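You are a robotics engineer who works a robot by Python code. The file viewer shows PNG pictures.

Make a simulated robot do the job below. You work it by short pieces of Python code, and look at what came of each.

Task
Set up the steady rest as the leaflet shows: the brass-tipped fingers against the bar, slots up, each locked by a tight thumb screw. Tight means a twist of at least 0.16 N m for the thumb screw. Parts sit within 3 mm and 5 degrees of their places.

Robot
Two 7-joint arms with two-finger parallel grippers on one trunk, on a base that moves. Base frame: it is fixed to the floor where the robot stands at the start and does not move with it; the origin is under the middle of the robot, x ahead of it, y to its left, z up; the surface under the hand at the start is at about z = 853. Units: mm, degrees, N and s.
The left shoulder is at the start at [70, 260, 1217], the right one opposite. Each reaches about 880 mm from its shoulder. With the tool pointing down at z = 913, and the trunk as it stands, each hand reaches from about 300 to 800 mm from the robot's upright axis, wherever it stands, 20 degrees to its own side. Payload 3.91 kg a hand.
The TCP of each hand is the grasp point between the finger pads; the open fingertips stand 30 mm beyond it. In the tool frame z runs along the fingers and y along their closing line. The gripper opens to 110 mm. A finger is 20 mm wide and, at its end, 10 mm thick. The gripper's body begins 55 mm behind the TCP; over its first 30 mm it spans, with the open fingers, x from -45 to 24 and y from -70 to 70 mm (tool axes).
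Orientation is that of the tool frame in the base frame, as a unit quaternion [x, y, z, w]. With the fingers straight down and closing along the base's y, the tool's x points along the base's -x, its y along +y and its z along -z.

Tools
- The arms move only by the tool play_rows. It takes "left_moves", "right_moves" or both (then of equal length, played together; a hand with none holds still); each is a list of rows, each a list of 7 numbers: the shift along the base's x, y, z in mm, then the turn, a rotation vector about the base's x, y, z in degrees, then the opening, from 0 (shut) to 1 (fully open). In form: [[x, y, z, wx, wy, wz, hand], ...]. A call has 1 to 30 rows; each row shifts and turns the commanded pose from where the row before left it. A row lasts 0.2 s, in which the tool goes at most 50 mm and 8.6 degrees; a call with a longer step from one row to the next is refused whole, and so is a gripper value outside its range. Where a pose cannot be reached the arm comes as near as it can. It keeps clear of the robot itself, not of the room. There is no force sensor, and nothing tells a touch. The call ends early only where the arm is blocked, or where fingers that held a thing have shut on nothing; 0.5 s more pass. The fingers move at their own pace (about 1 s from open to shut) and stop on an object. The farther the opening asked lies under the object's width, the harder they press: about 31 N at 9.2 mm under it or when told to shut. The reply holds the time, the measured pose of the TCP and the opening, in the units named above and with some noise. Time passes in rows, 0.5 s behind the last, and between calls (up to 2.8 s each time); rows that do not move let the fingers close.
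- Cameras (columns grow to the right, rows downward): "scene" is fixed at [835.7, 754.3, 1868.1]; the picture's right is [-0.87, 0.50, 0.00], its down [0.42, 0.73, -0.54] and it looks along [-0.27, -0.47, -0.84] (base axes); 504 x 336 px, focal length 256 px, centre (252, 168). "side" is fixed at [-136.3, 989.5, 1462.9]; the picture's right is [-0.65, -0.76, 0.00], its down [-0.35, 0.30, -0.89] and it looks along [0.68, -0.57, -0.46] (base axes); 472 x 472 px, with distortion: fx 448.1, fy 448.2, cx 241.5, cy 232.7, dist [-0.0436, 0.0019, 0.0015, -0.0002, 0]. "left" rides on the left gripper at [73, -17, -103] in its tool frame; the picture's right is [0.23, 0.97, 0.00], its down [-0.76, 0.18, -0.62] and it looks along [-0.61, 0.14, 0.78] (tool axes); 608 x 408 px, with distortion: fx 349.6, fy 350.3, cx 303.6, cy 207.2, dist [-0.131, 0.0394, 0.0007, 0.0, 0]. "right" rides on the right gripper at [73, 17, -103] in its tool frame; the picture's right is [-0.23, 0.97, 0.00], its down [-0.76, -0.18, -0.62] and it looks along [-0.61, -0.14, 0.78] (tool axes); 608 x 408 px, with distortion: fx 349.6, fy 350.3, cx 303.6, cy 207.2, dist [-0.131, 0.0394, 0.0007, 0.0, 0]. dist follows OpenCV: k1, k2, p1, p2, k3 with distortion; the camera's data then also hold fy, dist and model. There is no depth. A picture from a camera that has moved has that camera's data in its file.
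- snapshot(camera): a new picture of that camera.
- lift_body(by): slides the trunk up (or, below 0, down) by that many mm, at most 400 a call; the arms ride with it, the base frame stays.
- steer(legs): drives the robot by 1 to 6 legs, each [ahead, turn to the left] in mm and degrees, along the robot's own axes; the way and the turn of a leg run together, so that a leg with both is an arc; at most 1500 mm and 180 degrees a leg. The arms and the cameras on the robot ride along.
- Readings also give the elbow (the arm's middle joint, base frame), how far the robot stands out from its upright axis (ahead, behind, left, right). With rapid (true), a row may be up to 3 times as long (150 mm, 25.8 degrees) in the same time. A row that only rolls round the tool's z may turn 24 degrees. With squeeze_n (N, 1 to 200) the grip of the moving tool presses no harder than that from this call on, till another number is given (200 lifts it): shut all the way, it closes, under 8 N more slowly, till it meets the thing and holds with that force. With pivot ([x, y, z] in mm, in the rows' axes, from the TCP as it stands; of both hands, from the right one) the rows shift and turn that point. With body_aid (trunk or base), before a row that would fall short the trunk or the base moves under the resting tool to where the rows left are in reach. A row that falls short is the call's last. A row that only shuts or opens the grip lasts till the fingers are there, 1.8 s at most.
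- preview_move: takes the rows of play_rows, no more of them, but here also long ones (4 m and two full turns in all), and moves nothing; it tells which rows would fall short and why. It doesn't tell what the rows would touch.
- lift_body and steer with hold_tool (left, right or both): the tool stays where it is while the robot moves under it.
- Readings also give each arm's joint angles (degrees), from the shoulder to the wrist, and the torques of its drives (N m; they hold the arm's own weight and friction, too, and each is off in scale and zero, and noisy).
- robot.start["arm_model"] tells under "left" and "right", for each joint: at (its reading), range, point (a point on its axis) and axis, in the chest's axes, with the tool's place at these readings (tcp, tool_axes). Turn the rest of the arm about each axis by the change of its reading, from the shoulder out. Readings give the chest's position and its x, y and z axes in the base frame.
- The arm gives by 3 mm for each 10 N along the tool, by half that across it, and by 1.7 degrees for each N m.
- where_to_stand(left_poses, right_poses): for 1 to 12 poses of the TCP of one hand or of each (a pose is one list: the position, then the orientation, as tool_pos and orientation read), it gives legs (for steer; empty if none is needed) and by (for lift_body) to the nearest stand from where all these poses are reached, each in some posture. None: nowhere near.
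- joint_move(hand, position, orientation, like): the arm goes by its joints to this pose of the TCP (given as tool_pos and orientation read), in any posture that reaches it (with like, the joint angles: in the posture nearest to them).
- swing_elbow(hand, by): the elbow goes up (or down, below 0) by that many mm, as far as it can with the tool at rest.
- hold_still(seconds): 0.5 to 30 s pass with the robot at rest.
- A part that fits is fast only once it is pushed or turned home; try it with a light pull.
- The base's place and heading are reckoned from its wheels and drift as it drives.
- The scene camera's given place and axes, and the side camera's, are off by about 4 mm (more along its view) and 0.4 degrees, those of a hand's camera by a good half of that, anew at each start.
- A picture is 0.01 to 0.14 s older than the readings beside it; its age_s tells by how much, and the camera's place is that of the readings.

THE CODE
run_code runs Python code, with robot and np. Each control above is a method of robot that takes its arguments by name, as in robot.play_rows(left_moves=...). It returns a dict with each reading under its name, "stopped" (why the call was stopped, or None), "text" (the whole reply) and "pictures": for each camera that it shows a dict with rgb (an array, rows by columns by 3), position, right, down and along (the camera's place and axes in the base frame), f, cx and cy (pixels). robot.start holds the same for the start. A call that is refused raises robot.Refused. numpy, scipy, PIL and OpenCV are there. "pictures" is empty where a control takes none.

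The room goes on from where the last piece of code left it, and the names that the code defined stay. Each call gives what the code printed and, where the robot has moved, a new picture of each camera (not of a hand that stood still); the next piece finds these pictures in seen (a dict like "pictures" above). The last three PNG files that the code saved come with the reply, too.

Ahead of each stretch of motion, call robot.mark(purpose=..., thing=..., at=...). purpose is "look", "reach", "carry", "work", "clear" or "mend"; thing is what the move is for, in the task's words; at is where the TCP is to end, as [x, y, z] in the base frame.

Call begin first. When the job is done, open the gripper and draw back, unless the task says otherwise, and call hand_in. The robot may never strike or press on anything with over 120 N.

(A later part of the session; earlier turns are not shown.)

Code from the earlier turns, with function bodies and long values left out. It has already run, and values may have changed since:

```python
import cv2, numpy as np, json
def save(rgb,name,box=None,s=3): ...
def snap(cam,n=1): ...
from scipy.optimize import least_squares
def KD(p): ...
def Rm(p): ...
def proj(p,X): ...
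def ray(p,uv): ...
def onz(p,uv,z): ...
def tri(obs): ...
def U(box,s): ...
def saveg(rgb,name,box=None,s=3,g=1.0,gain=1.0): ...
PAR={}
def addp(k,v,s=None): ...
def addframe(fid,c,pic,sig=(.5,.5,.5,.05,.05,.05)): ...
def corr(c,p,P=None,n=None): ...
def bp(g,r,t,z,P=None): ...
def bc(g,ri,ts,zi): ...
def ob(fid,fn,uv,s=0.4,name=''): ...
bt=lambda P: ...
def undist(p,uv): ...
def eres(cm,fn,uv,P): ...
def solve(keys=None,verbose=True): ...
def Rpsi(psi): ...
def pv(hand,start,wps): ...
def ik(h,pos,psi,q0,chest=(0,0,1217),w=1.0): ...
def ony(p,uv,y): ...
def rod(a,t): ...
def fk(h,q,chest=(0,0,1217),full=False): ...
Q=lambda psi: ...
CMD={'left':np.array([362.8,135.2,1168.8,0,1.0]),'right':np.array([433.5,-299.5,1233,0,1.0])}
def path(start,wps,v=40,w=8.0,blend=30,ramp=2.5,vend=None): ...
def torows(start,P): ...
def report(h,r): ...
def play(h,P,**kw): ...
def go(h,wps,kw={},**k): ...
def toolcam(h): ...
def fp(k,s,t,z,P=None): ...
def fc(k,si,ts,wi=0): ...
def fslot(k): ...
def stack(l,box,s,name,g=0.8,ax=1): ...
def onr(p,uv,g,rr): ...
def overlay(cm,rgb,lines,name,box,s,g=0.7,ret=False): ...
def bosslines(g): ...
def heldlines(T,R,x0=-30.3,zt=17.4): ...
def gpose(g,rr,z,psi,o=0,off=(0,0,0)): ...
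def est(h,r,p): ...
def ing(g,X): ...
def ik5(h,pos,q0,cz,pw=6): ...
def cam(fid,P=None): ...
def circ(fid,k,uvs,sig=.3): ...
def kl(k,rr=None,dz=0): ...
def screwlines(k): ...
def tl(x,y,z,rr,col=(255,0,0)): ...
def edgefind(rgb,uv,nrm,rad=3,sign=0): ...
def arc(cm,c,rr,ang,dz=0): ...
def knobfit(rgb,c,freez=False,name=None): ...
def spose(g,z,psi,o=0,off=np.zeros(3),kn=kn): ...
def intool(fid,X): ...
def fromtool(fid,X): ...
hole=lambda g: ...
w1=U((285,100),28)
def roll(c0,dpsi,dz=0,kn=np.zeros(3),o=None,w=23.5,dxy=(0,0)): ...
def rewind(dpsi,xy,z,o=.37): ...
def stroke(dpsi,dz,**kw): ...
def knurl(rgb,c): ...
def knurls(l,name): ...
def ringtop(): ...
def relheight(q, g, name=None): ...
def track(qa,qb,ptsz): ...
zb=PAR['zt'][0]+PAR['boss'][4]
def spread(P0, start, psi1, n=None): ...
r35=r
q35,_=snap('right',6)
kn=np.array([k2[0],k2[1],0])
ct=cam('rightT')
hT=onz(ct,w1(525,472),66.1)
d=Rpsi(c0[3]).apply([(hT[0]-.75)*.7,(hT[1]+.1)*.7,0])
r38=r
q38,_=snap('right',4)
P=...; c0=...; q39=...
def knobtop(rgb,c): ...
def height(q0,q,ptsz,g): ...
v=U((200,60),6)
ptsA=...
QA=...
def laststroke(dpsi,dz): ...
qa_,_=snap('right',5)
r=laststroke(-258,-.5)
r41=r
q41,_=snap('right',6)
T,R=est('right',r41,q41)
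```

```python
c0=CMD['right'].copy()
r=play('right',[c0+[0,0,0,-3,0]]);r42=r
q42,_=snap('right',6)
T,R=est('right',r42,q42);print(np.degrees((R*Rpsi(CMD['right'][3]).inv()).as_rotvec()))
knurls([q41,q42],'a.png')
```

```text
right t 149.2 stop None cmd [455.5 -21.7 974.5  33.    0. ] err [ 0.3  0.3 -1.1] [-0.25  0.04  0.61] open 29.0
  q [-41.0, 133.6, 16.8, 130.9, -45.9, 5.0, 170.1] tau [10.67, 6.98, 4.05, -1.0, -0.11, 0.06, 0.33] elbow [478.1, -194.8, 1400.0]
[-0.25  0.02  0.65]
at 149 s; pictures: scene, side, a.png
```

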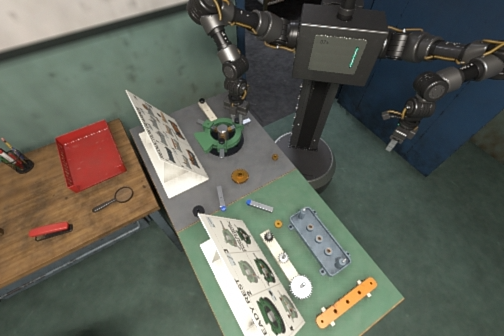

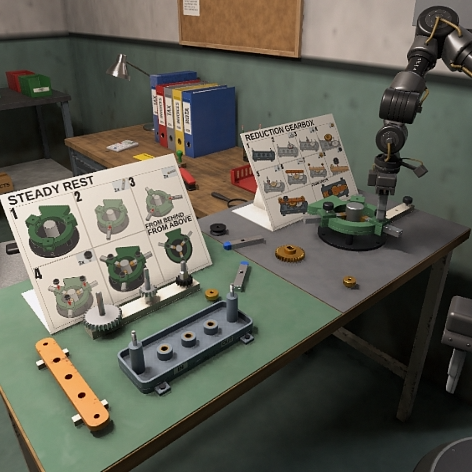

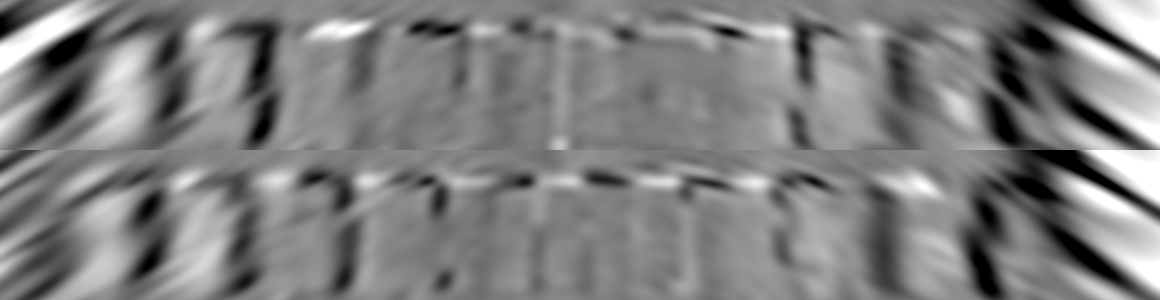

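```python
th=np.radians(48.5);o_=np.array([-96,-44,0]);Rz=rod([0,0,1],th)
for pw in(2,4,6):
  for p in([523,-238,914],[523,-297,914],[523,-297,960],[523,-280,1000]):
    q,e,m=ik5('right',Rz.T@(p-o_),np.array(r35['right_joint angles']),1217,pw);print(pw,p,q.round(0),Rz@fk('right',np.r_[q,0],full=True)[2][3]+o_)
c43,_=snap('scene',8);cc=cam('scene0')
for q in((203,5),(217,3),(217,17),(204,19)):print(ony(cc,np.array(q,float),-556))
saveg(c43['rgb'],'a.png',(170,0,290,80),9,0.7)
print(r35['stands out'],r35['right_elbow'],Rz.T@(np.array(r35['right_elbow'])-o_))
cm=corr('right',q35);print(onz(cm,np.array([447.5,141.5]),898.6),PAR['s1'])
```

```text
2 [523, -238, 914] [  1. 112. -39. 119. -47.   2.] [ 429.01 -385.04 1338.23]
2 [523, -297, 914] [ 12. 115. -57. 116. -41.   5.] [ 403.76 -406.99 1351.97]
2 [523, -297, 960] [ 15. 120. -55. 118. -45.  10.] [ 383.45 -408.14 1383.62]
2 [523, -280, 1000] [ 15. 124. -48. 120. -49.  14.] [ 371.95 -402.69 1406.07]
4 [523, -238, 914] [  0. 112. -39. 119. -47.   2.] [ 429.23 -384.3  1339.07]
4 [523, -297, 914] [ 16. 114. -58. 116. -45.   5.] [ 400.21 -415.09 1343.64]
4 [523, -297, 960] [ 19. 118. -55. 118. -49.   9.] [ 380.15 -418.94 1371.7 ]
4 [523, -280, 1000] [ 18. 122. -48. 120. -53.  14.] [ 370.64 -412.91 1394.08]
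6 [523, -238, 914] [  1. 111. -39. 119. -47.   2.] [ 428.83 -385.64 1337.55]
6 [523, -297, 914] [ 18. 113. -59. 116. -46.   4.] [ 398.35 -419.27 1338.94]
6 [523, -297, 960] [ 21. 118. -56. 118. -51.   9.] [ 378.93 -423.01 1366.71]
6 [523, -280, 1000] [ 20. 121. -48. 120. -54.  14.] [ 370.25 -416.43 1389.53]
[ 335.45 -556.   1226.09]
[ 258.12 -556.   1217.39]
[ 266.14 -556.   1150.29]
[ 340.92 -556.   1159.48]
[509.0, 284.0, 561.0, 697.0] [422.5, -402.7, 1317.3] [  74.92 -626.02 1317.3 ]
[ 525.  -297.   898.6] [ 523.39 -297.39  898.57]
at 149 s; pictures: a.png
```

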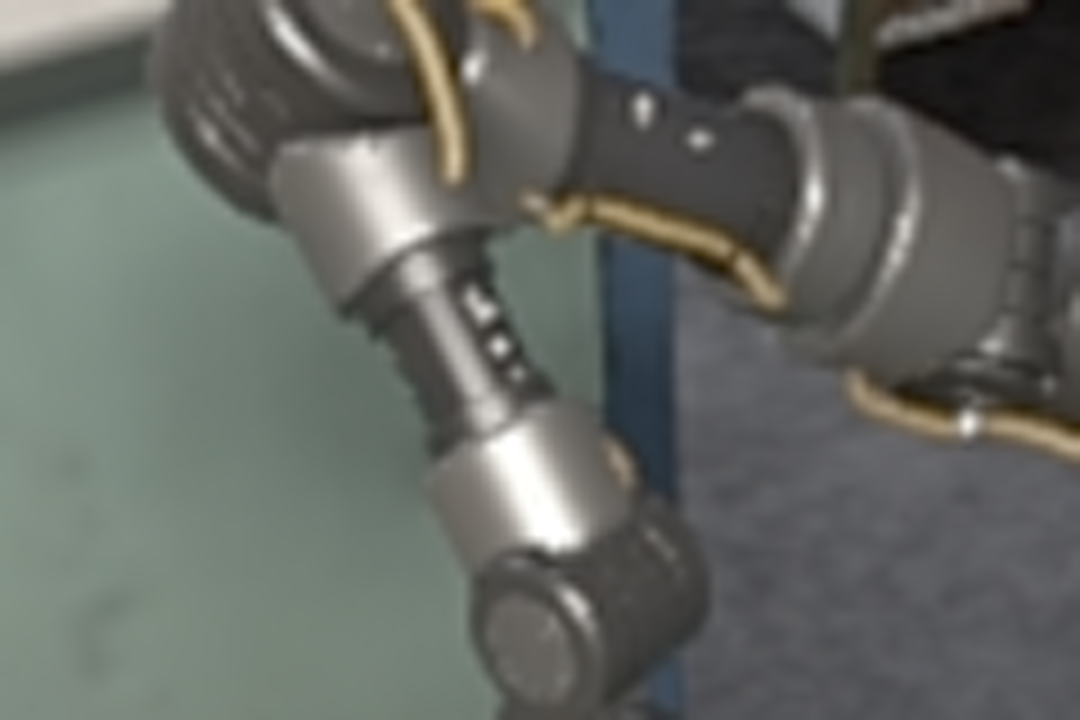

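```python
c0=CMD['right'].copy();c1=np.r_[c0[:4],.42]
s=PAR['s1'];offS=np.array([0.9,-0.4,0]);sx,sy=s[:2]-offS[:2]
P=spread(path(c1,[[c1[0],c1[1],1006,c1[3],.42],[sx-10,sy+45,972,c1[3],.42],[sx,sy,948,c1[3],.42],[sx,sy,913.6,c1[3],.42]],v=30,blend=[16,25,14],ramp=4),c1,195)
o=robot.preview_move(right_moves=torows(c1,P));print(o['text'],len(P))
if 'every row' in o['text']:
    robot.mark(purpose='clear',thing='second thumb screw',at=[float(x) for x in c0[:3]])
    r=play('right',[c1])
    robot.mark(purpose='reach',thing='third thumb screw',at=[float(s[0]),float(s[1]),913.6])
    r=play('right',P);r44=r
    q44,_=snap('right',6)
    k,e=knobfit(q44['rgb'],[0,0,15.2],False);k,e=knobfit(q44['rgb'],k,False,'a.png');print(k,e,knobfit(q44['rgb'],k,True),est('right',r44,q44)[0])
```

```text
every row is in reach 21
right t 150.2 stop None cmd [455.5  -21.7  974.5   33.     0.42] err [ 0.1 -0.3 -1.5] [-0.14  0.08  0.1 ] open 46.1
  q [-40.9, 133.5, 16.8, 131.0, -45.9, 5.0, 170.6] tau [10.54, 7.05, 4.19, -0.72, -0.06, 0.03, 0.09] elbow [478.1, -194.8, 1400.0]
right t 154.8 stop None cmd [ 522.49 -296.99  913.6   195.      0.42] err [ 0.61 -0.01 -1.1 ] [-0.24  0.08  0.17] open 46.1
  q [11.3, 114.4, -56.4, 115.7, -41.5, 5.0, -43.5] tau [2.66, 14.64, 4.15, -0.51, -0.04, -0.11, 0.05] elbow [406.3, -405.0, 1350.1]
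[-1.88 -1.62 15.2 ] 0.20604744832894495 (array([-1.29, -1.46, 14.26]), np.float64(0.05820018816184586)) [ 523.16 -297.37  912.83]
at 155 s; pictures: scene, right, side, a.png
```

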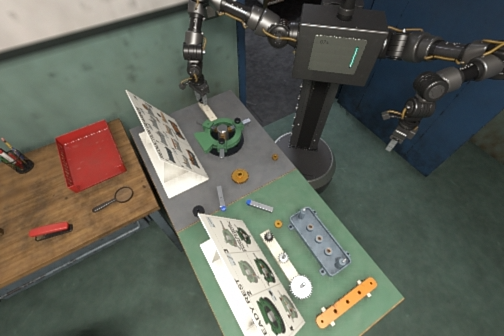

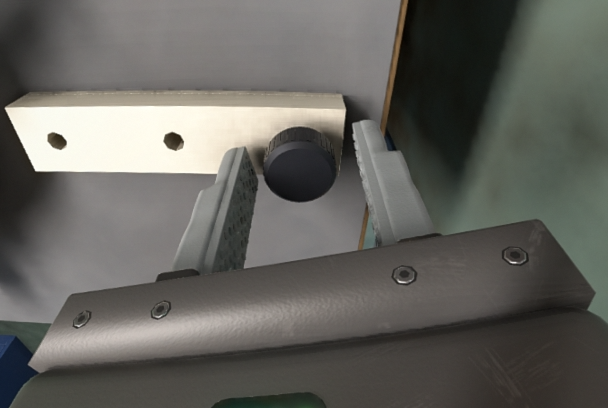

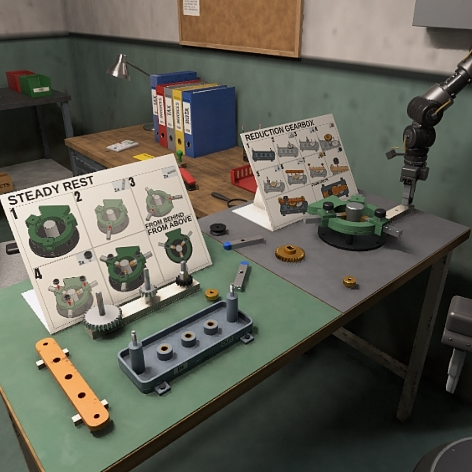

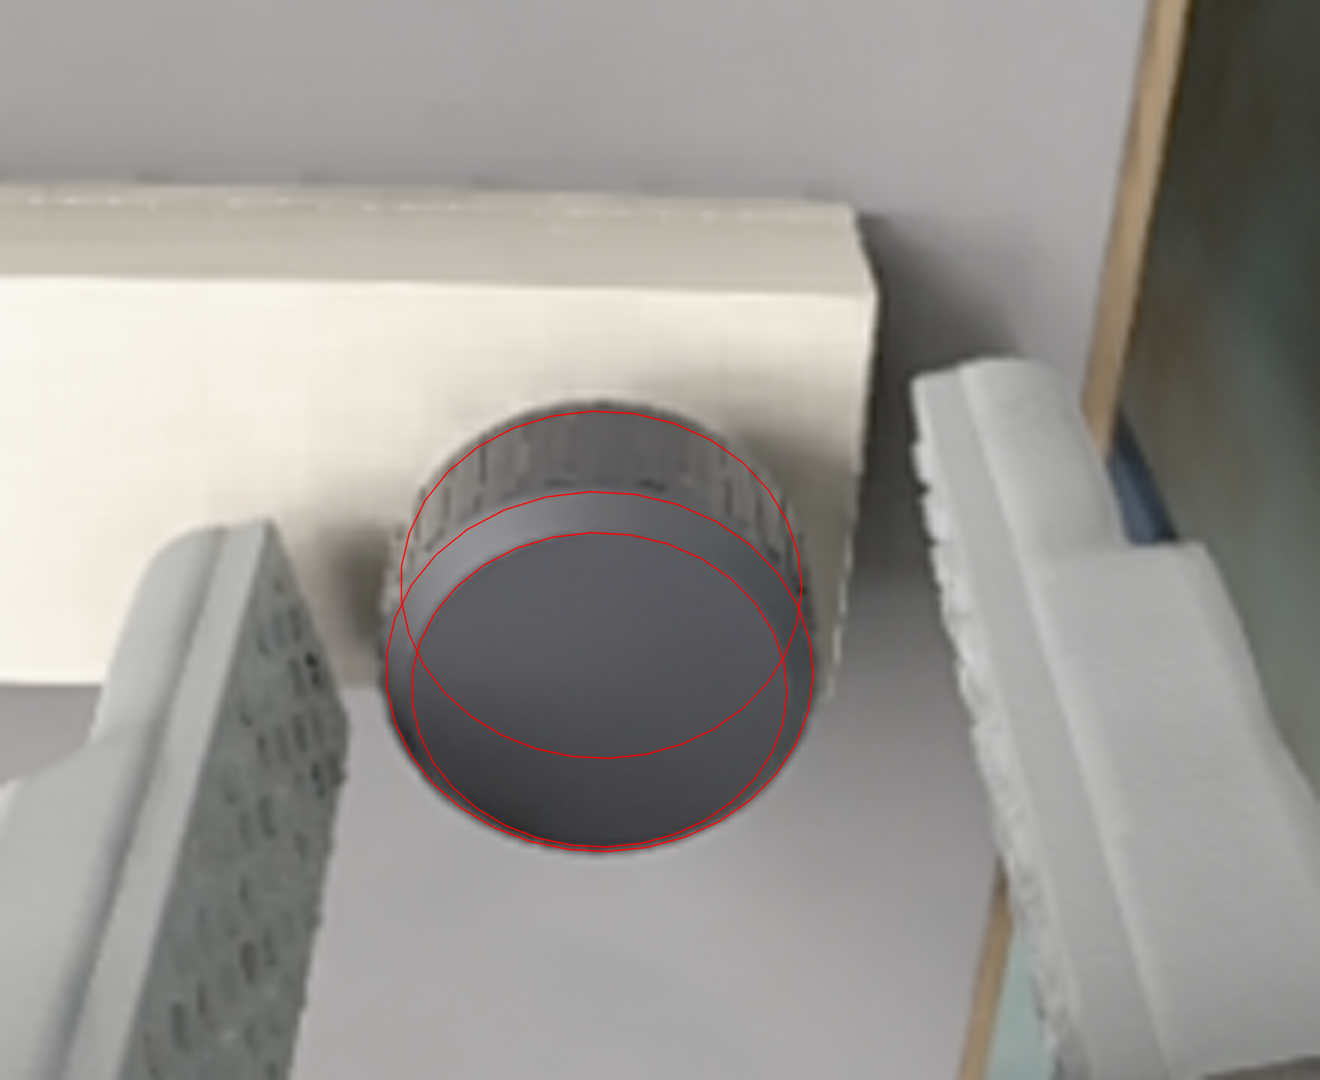

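```python
c0=CMD['right'].copy();d=Rpsi(c0[3]).apply([-.7,-1.0,-.3]);c1=c0.copy();c1[:3]+=d
r=play('right',[np.r_[c1[:4],.37],np.r_[c1[:4],.31],np.r_[c1[:4],0]],squeeze_n=19);r45=r
q45,_=snap('right',6)
k2,e=knobfit(q45['rgb'],[0,0,15.0],False);print(k2,e,knobfit(q45['rgb'],k2,True))
kn=np.array([k2[0],k2[1],0]);c0=CMD['right'].copy();offS=np.array([.9,-.1,0])
e=spose('B',1000.5,338,0,offS,kn)
P=spread(path(c0,[[c0[0],c0[1],962,c0[3],0],[c0[0]+25,c0[1]+90,1014,c0[3],0],[e[0],e[1],1014,c0[3],0],[*e[:3],c0[3],0]],v=28,blend=[18,25,10],ramp=4),c0,338)
o=robot.preview_move(right_moves=torows(c0,np.vstack([P,np.array(e)+[0,0,-28,0,0],np.array(e)+[0,0,-28,-160,0],np.array(e)+[0,0,-28,-320,0]])));print(o['text'],len(P))
if 'every row' in o['text'] and 27<r['right_opening']<31:
    robot.mark(purpose='carry',thing='third thumb screw',at=[float(e[0]),float(e[1]),979])
    r=play('right',P);r46=r
    q46,_=snap('right',6)
    print(knobfit(q46['rgb'],k2,False),est('right',r46,q46)[0])
    addframe('right46','right',q46)
    overlay(cam('right46'),q46['rgb'],bosslines('B')[:1],'a.png',(200,40,420,220),6,0.6)
    saveg(q46['rgb'],'b.png',(285,100,325,135),28,0.7)
```

```text
right t 156.1 stop None cmd [ 521.55 -296.21  913.9   195.      0.  ] err [ 1.45 -0.49 -0.2 ] [-0.26  0.2  -0.3 ] open 28.9
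  q [11.3, 114.5, -56.3, 115.9, -41.6, 5.1, -42.9] tau [2.4, 14.38, 4.63, -0.96, -0.07, -0.03, 0.07] elbow [406.3, -405.0, 1350.1]
[-0.56  0.04 15.  ] 0.1424353336128397 (array([-0.69, -0.  , 15.22]), np.float64(0.09226560747841771))
every row is in reach 18
right t 160.2 stop None cmd [ 578.09  -92.28 1000.5   338.      0.  ] err [ 2.61 -1.32 -1.3 ] [ 0.36  0.05 -0.37] open 28.9
  q [-29.9, 133.7, -7.8, 110.9, -36.0, 20.7, -158.3] tau [10.44, 10.6, 4.02, -2.86, -0.02, 0.02, 0.06] elbow [455.4, -231.4, 1429.9]
(array([-0.6 ,  0.01, 15.  ]), np.float64(0.05388803379457678)) [579.41 -93.65 998.85]
at 160 s; pictures: scene, right, side, a.png, b.png
```

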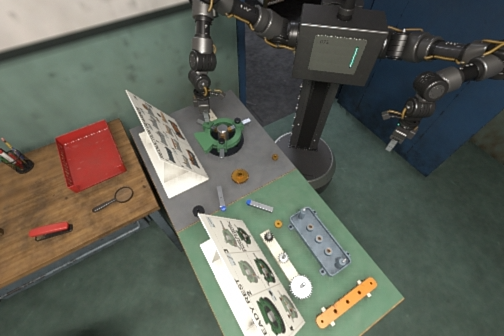

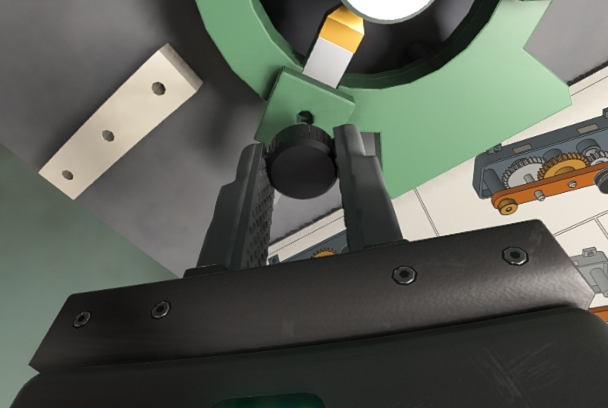

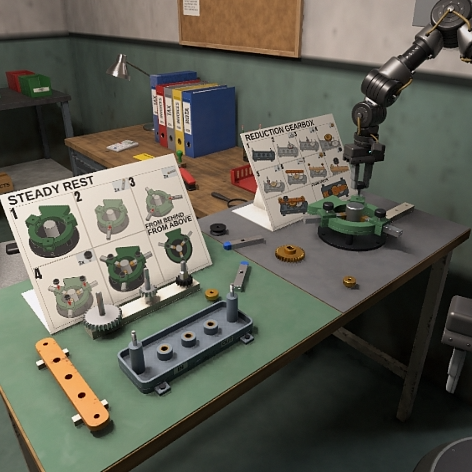

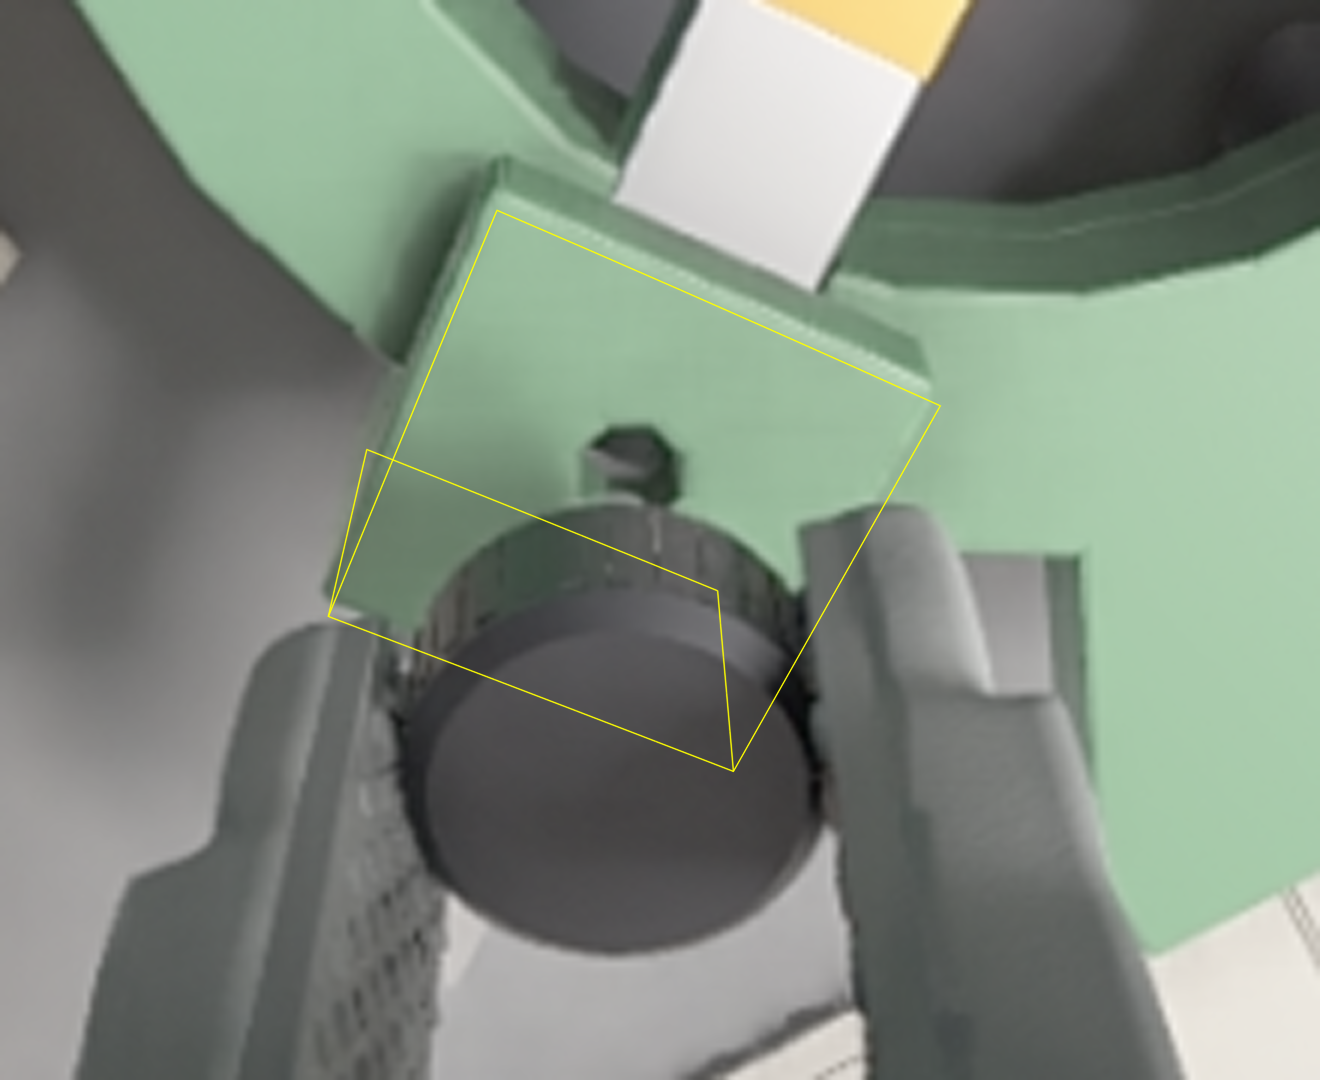

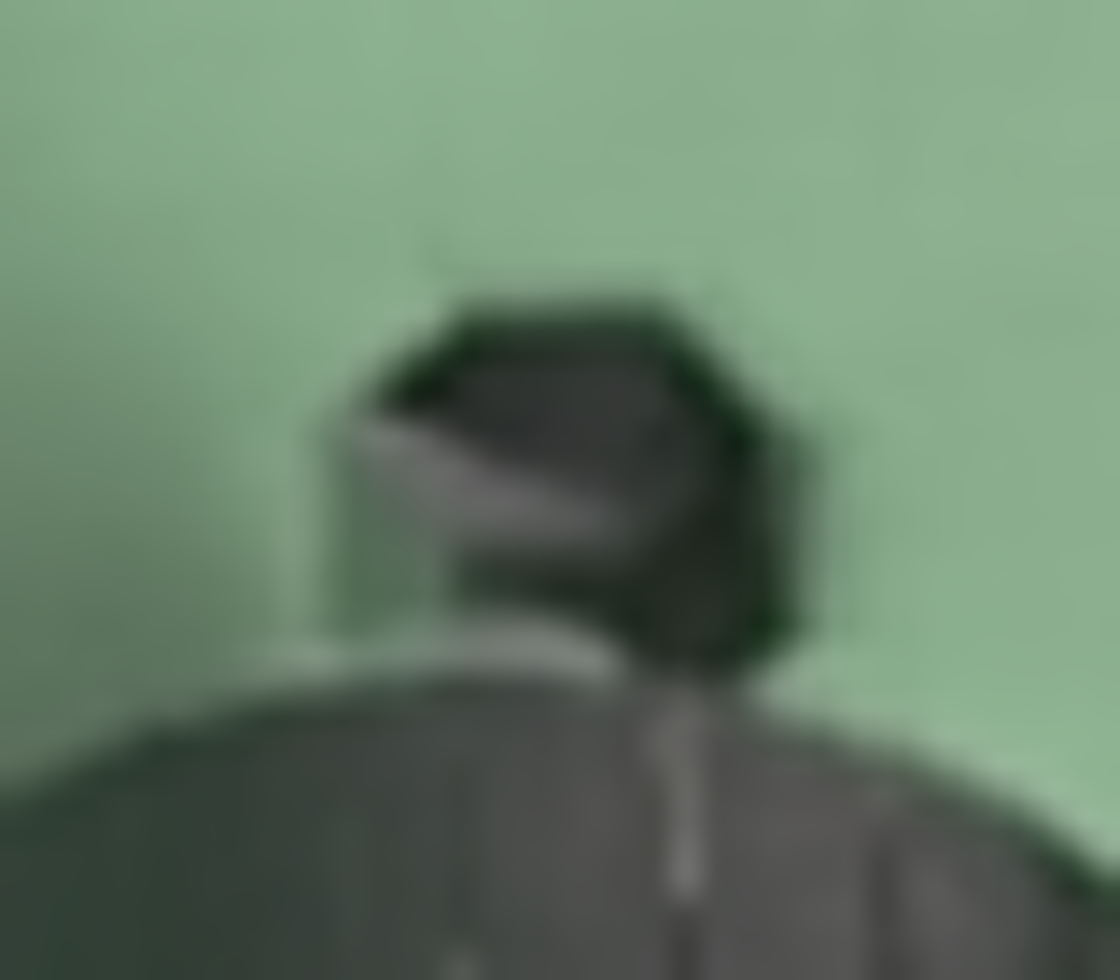

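```python
ct=cam('rightT');hT=onz(ct,w1(567,520),64.3);print('hole',hT,'apex',onz(ct,w1(515,600),57.3))
c0=CMD['right'].copy();d=Rpsi(c0[3]).apply([(hT[0]+.55)*.62,(hT[1]+.1)*.62,0]);print(d)
P=[np.r_[c0[:2]+d[:2],z,c0[3]+dp,0] for z,dp in((998.5,2.5),(995.5,5),(993,5),(991,5),(988.5,5))]
robot.mark(purpose='carry',thing='third thumb screw',at=[float(P[-1][0]),float(P[-1][1]),979])
r=play('right',P);r47=r
q47,_=snap('right',4);T,R=est('right',r47,q47);print(T)
if T[2]<989.8:
    c0=CMD['right'].copy()
    robot.mark(purpose='work',thing='third thumb screw',at=[float(c0[0]),float(c0[1]),974])
    P=np.array([np.r_[c0[:2],z,c0[3],0] for z in(986,982.5,979.3,977.2)])
    r=play('right',np.vstack([P,roll(P[-1],-330,-.4,kn)]));r48=r
    q48,_=snap('right',6);print(knobtop(q48['rgb'],[0,0,14]),est('right',r48,q48)[0])
    knurls([q47,q48],'b.png');saveg(q48['rgb'],'a.png',(0,0,608,300),2.4,0.7)
else: saveg(q47['rgb'],'a.png',(200,40,420,220),6,0.6)
```

```text
hole [ 1.17  1.52 64.3 ] apex [ 2.95  0.95 57.3 ]
[-0.61  1.33  0.  ]
right t 162.1 stop None cmd [577.48 -90.95 988.5  343.     0.  ] err [ 2.52 -0.65 -2.  ] [ 0.21 -0.15 -0.49] open 28.9
  q [-32.1, 133.7, -7.5, 110.8, -34.6, 19.3, -162.6] tau [10.91, 10.42, 4.36, -1.57, 0.03, 0.24, 0.1] elbow [459.1, -227.0, 1420.0]
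[579.62 -91.21 987.49]
right t 166.6 stop None cmd [577.49 -91.24 976.8   13.     0.  ] err [ 2.11 -1.76  4.8 ] [-0.19 -0.37 -0.26] open 29.0
  q [-39.0, 114.2, 23.8, 108.3, -67.5, 11.9, 159.3] tau [7.76, 8.63, 4.5, 0.69, 0.73, 0.45, 0.14] elbow [484.0, -296.2, 1332.0]
[-0.08  0.02 10.43] [578.71 -92.92 981.7 ]
at 167 s; pictures: scene, right, side, b.png, a.png
```

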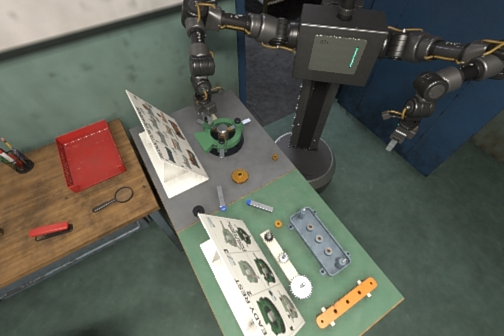

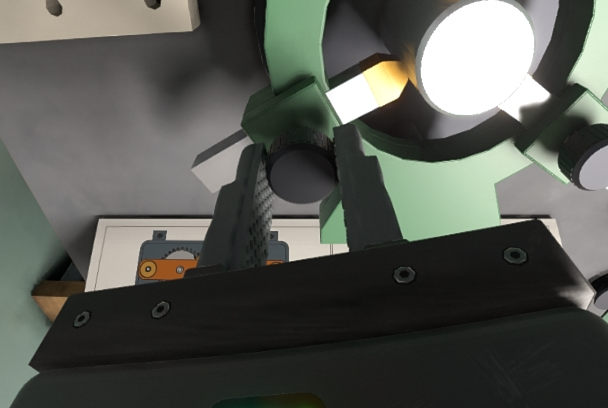

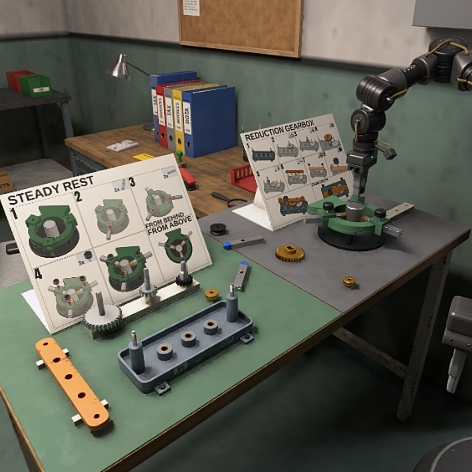

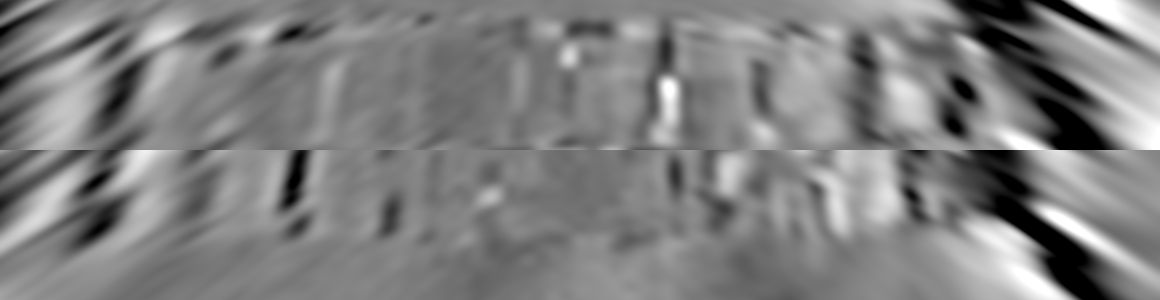

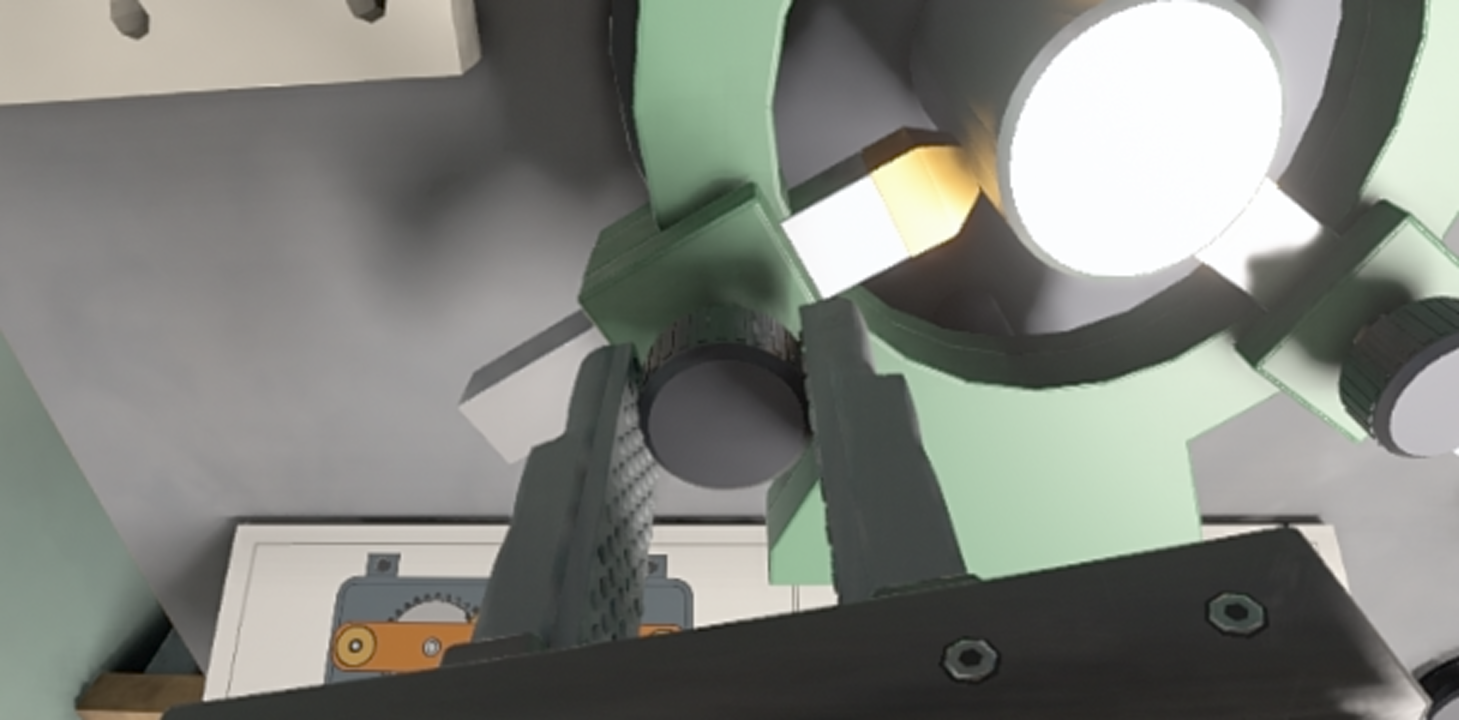

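```python
addframe('right48','right',q48);addframe('right47','right',q47)
s48,_=snap('side',10)
overlay(cam('right48'),q48['rgb'],bosslines('B')[::2],'a.png',(200,40,420,220),6,0.55)
overlay(cam('right47'),q47['rgb'],bosslines('B')[::2],'b.png',(200,40,420,220),6,0.55)
saveg(s48['rgb'],'c.png',(312,180,395,225),16,0.6)
print(knobfit(q48['rgb'],[0,0,11],True),knobfit(q47['rgb'],[-.6,0,15],True))
```

```text
(array([-1.11, -0.4 , 12.42]), np.float64(0.15192134181798675)) (array([-0.42,  0.04, 14.74]), np.float64(0.05812255046665624))
at 167 s; pictures: a.png, b.png, c.png
```

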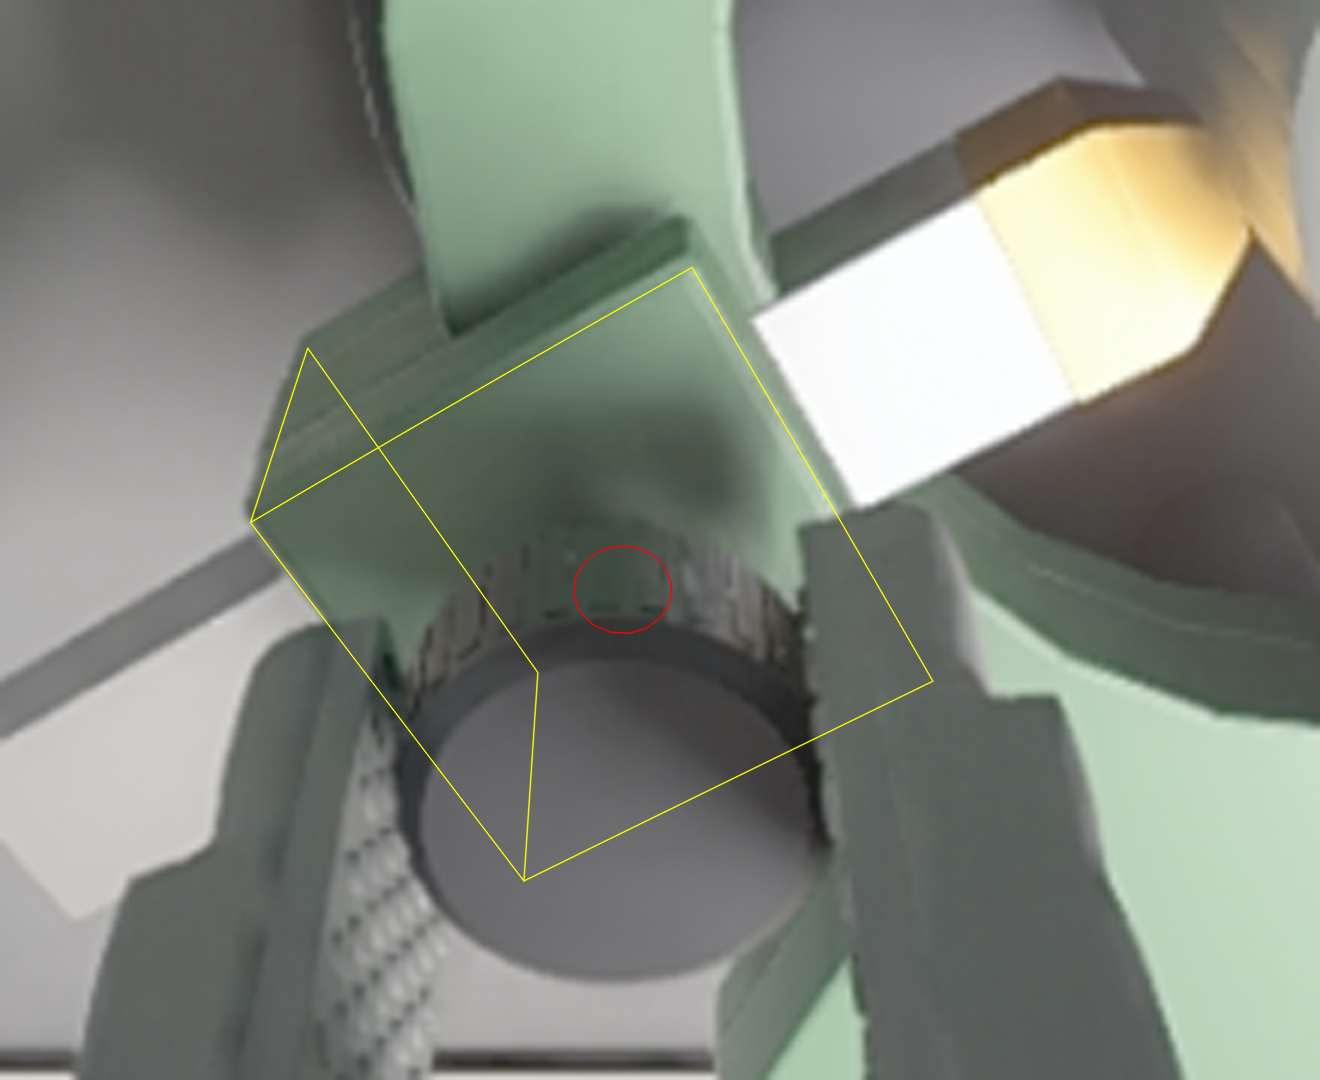

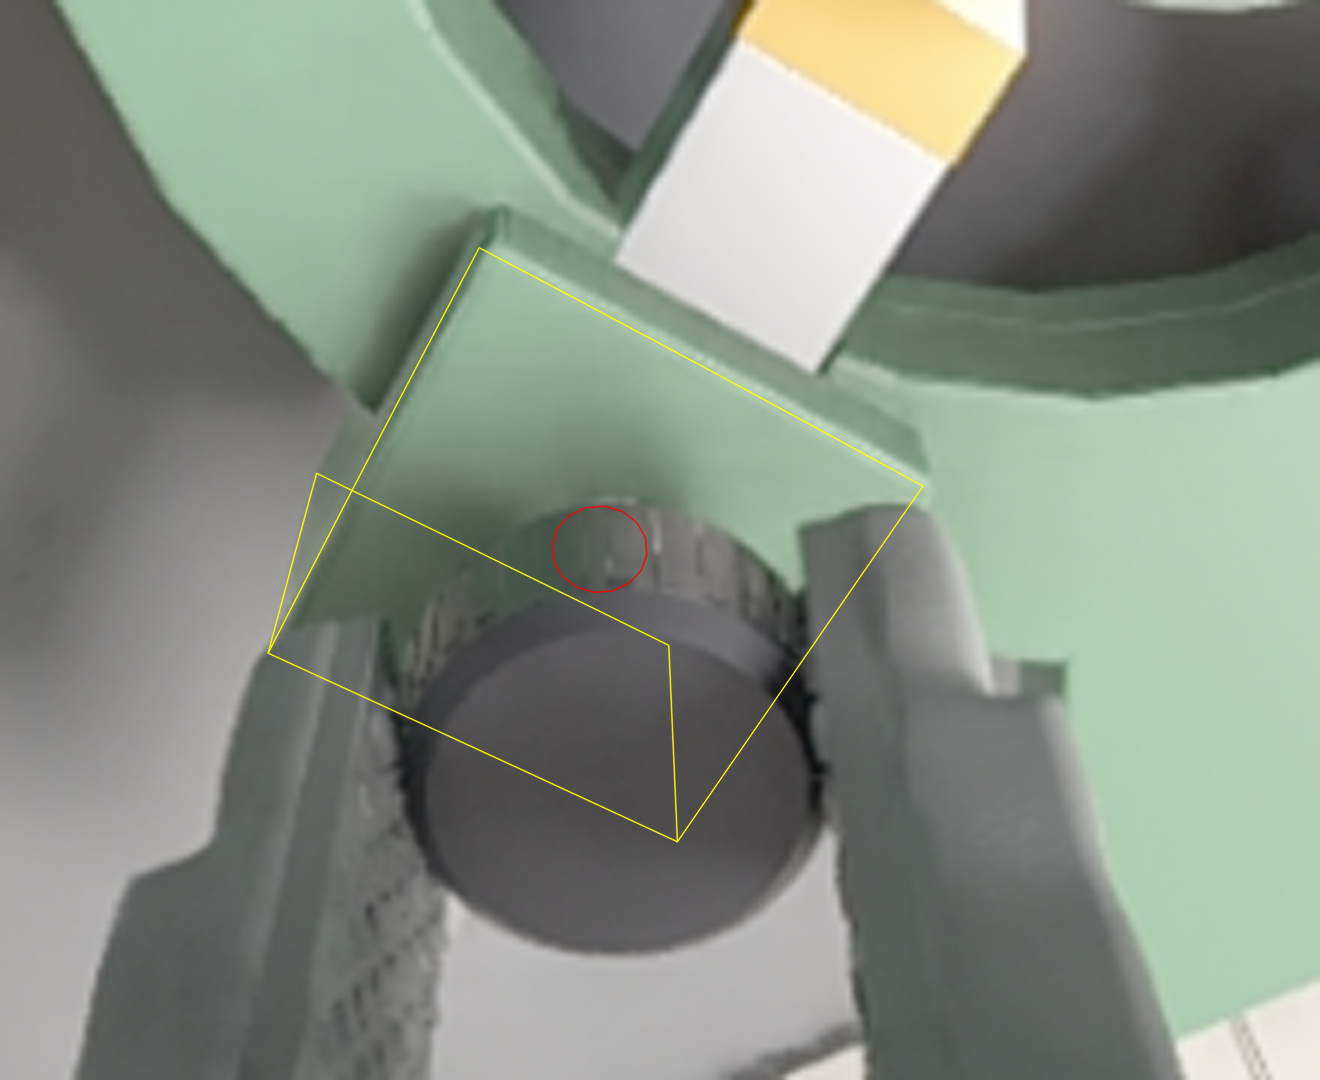

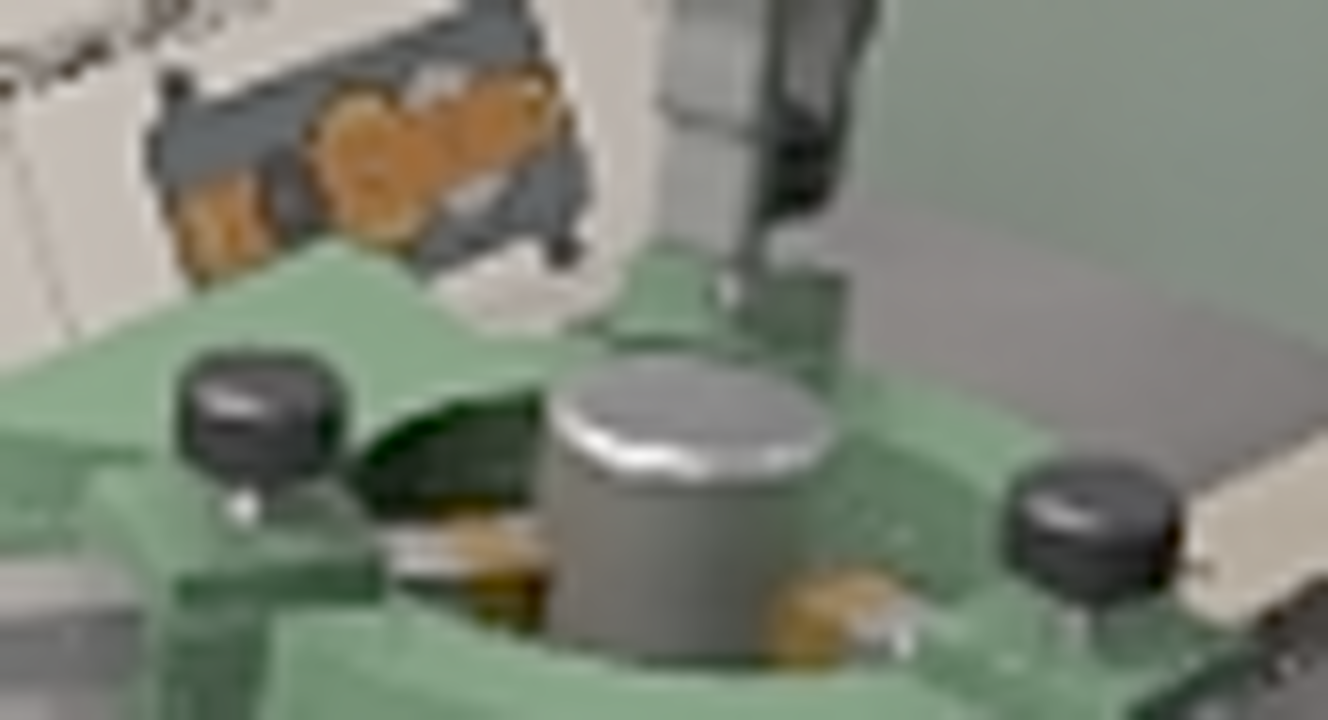

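```python
c0=CMD['right'].copy();h=hole('B');print(h,intool('right48',h))
knB=np.array([-.5,0,0]);P=roll(c0,328);n=len(P)
for i in range(n):
    t=(i+1)/n;rad=0.75*np.sin(np.pi*t)**.7 if i<n-1 else 0;an=2*np.pi*2.2*t
    off=np.array([1.0,-.2])*(1-t)+np.array([1.6,-.7])*t
    tgt=h[:2]-off-Rpsi(P[i,3]).apply(knB)[:2]+rad*np.array([np.cos(an),np.sin(an)])
    w=min(1,(i+1)/2);P[i,:2]=c0[:2]*(1-w)+tgt*w;P[i,2]=[980,981.6][i] if i<2 else 980.7
robot.mark(purpose='mend',thing='third thumb screw',at=[float(x) for x in P[-1][:3]])
P=np.vstack([P,P[-1]+[0,0,-2,0,0]])
r=play('right',P);r49=r
q49,_=snap('right',6);addframe('right49','right',q49)
print(knobtop(q49['rgb'],[0,0,11]),knobfit(q49['rgb'],[0,0,11],True),est('right',r49,q49)[0],intool('right49',h))
overlay(cam('right49'),q49['rgb'],bosslines('B')[::2],'a.png',(200,40,420,220),6,0.55)
```

```text
[579.53 -92.56 934.73] [-1.13  0.21 46.87]
Traceback (most recent call last):
  File "code67", line 11, in <module>
    r=play('right',P);r49=r
  File "code13", line 30, in play
    r=robot.play_rows(**{h+'_moves':torows(CMD[h],P)},**kw);CMD[h]=P[-1].copy()
Refused: row 1 steps farther than a row can; nothing moved
at 167 s; pictures: scene, side
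```

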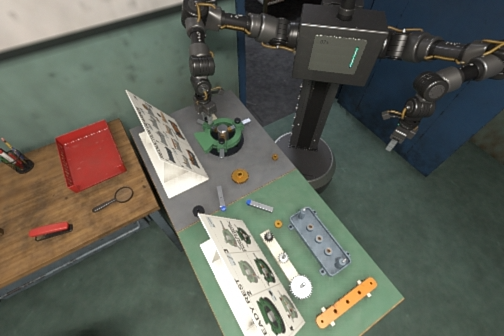

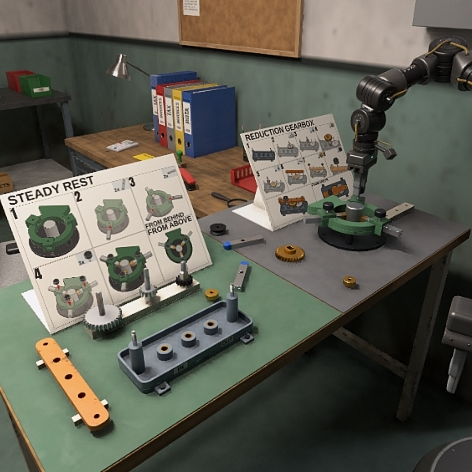

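```python
c0=CMD['right'].copy()
t0_=h[:2]-np.array([1.0,-.2])-Rpsi(c0[3]).apply(knB)[:2]
P0=np.array([np.r_[(c0[:2]+t0_)/2,979.6,c0[3]+3,0],np.r_[t0_,981.3,c0[3]+11,0]])
P=roll(P0[-1],317);n=len(P)
for i in range(n):
    t=(i+1)/n;rad=0.7*np.sin(np.pi*t)**.7 if i<n-1 else 0;an=2*np.pi*2.0*t
    off=np.array([1.0,-.2])*(1-t)+np.array([1.6,-.7])*t
    P[i,:2]=h[:2]-off-Rpsi(P[i,3]).apply(knB)[:2]+rad*np.array([np.cos(an),np.sin(an)]);P[i,2]=981.0 if i==0 else 980.7
P=np.vstack([P0,P,P[-1]+[0,0,-2,0,0]]);print(np.linalg.norm(np.diff(P[:,:3],axis=0),axis=1))
robot.mark(purpose='mend',thing='third thumb screw',at=[float(x) for x in P[-1][:3]])
r=play('right',P);r49=r
q49,_=snap('right',6);addframe('right49','right',q49)
print(knobtop(q49['rgb'],[0,0,11]),knobfit(q49['rgb'],[0,0,11],True),est('right',r49,q49)[0],intool('right49',h))
overlay(cam('right49'),q49['rgb'],bosslines('B')[::2],'a.png',(200,40,420,220),6,0.55)
```

```text
[1.83 0.36 0.33 0.24 0.36 0.49 0.62 0.73 0.8  0.79 0.71 0.57 0.39 0.19 0.09 0.26 2.  ]
right t 170.4 stop None cmd [577.45 -91.7  978.7  341.     0.  ] err [ 1.85 -0.9   1.1 ] [-0.04 -0.23 -0.23] open 29.0
  q [-33.4, 133.4, -6.9, 110.7, -34.6, 18.2, -160.7] tau [10.49, 9.2, 4.37, -1.81, 0.34, 0.43, 0.06] elbow [465.8, -224.3, 1417.4]
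[ 0.08  0.09 10.38] (array([-0.52, -0.09, 11.33]), np.float64(0.0632666817762448)) [579.08 -92.68 979.59] [-0.09  0.57 44.44]
at 170 s; pictures: scene, right, side, a.png
```

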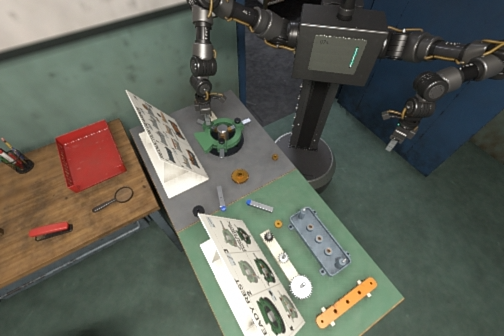

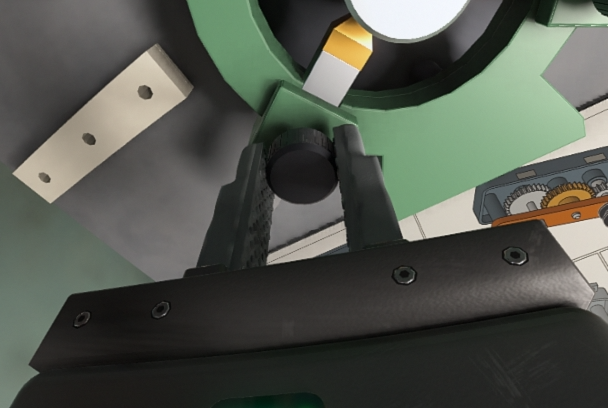

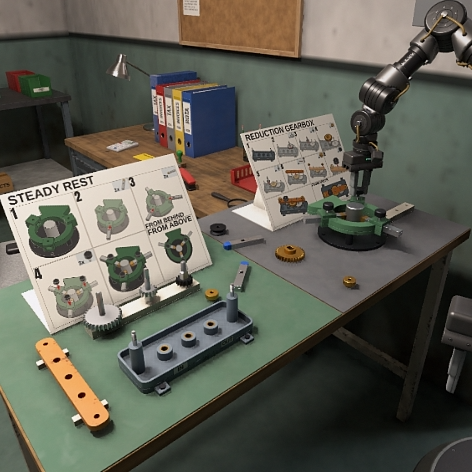

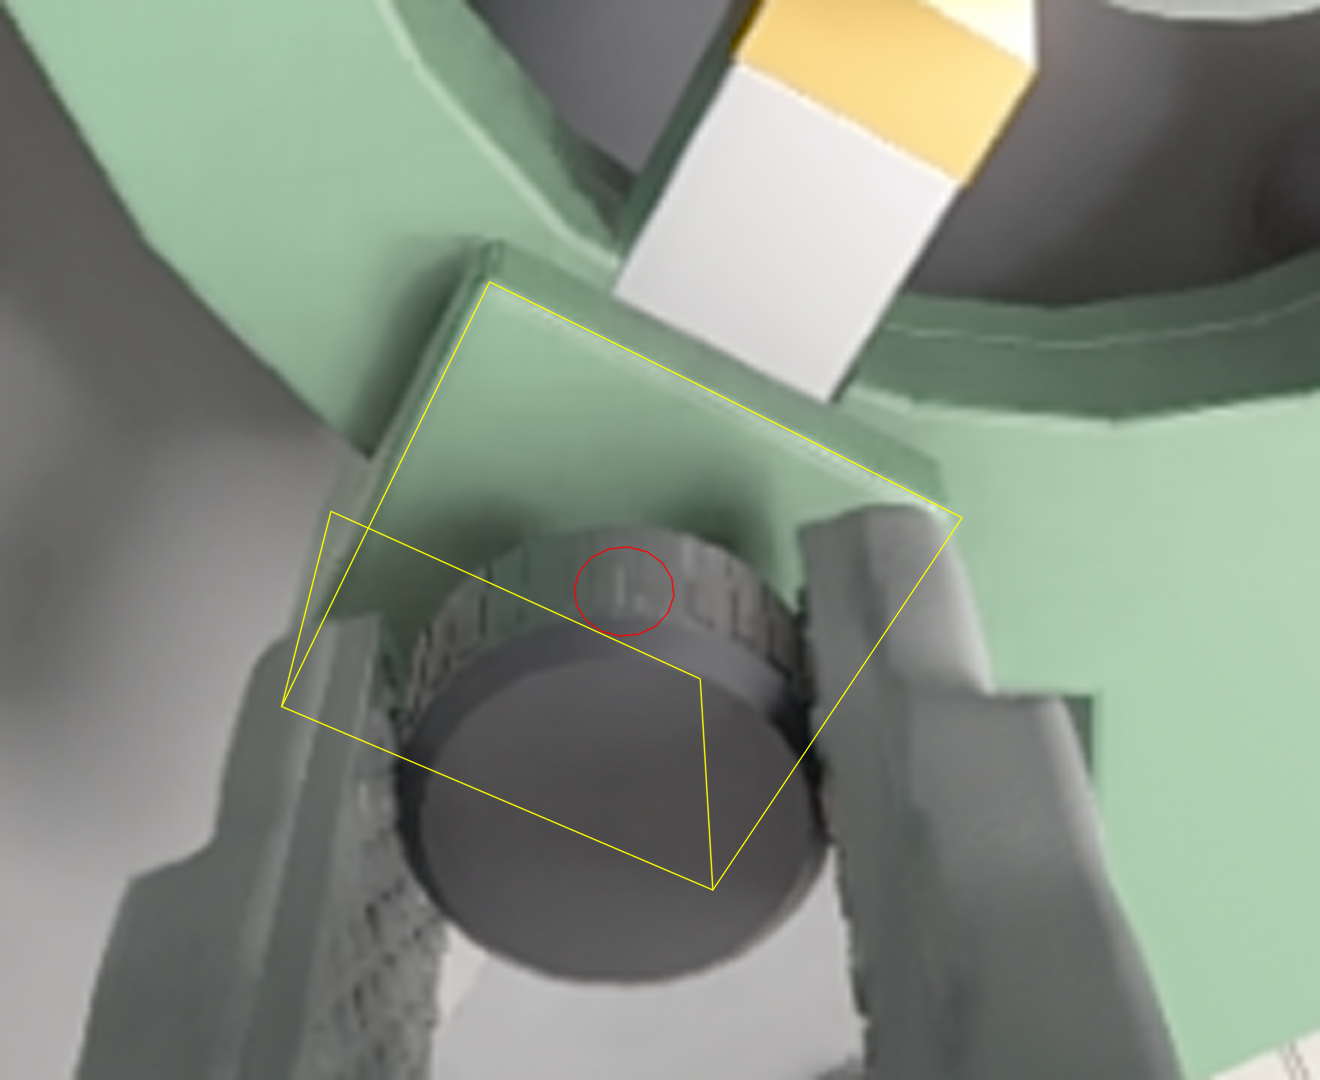

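```python
c0=CMD['right'].copy()
r=play('right',[np.r_[c0[:4],.34]]);r50=r
q50,_=snap('right',6);addframe('right50','right',q50);s50,_=snap('side',10)
print(knobtop(q50['rgb'],[0,0,13]),knobfit(q50['rgb'],[0,0,13],True),est('right',r50,q50)[0],intool('right50',h))
overlay(cam('right50'),q50['rgb'],bosslines('B')[::2],'a.png',(200,40,420,220),6,0.55)
saveg(s50['rgb'],'c.png',(312,180,395,225),16,0.6)
```

```text
right t 171.4 stop None cmd [577.45 -91.7  978.7  341.     0.34] err [ 1.75 -0.7  -0.9 ] [-0.04 -0.23 -0.34] open 36.8
  q [-33.5, 133.3, -6.8, 110.8, -34.6, 18.2, -160.6] tau [11.0, 9.24, 3.52, -2.34, -0.08, -0.02, 0.04] elbow [464.5, -222.5, 1413.1]
[-1.47 -0.55 13.3 ] (array([-2.46, -0.84, 15.06]), np.float64(0.1355754397717545)) [578.32 -92.4  978.4 ] [-1.56  0.79 44.07]
at 171 s; pictures: scene, right, side, a.png, c.png
```

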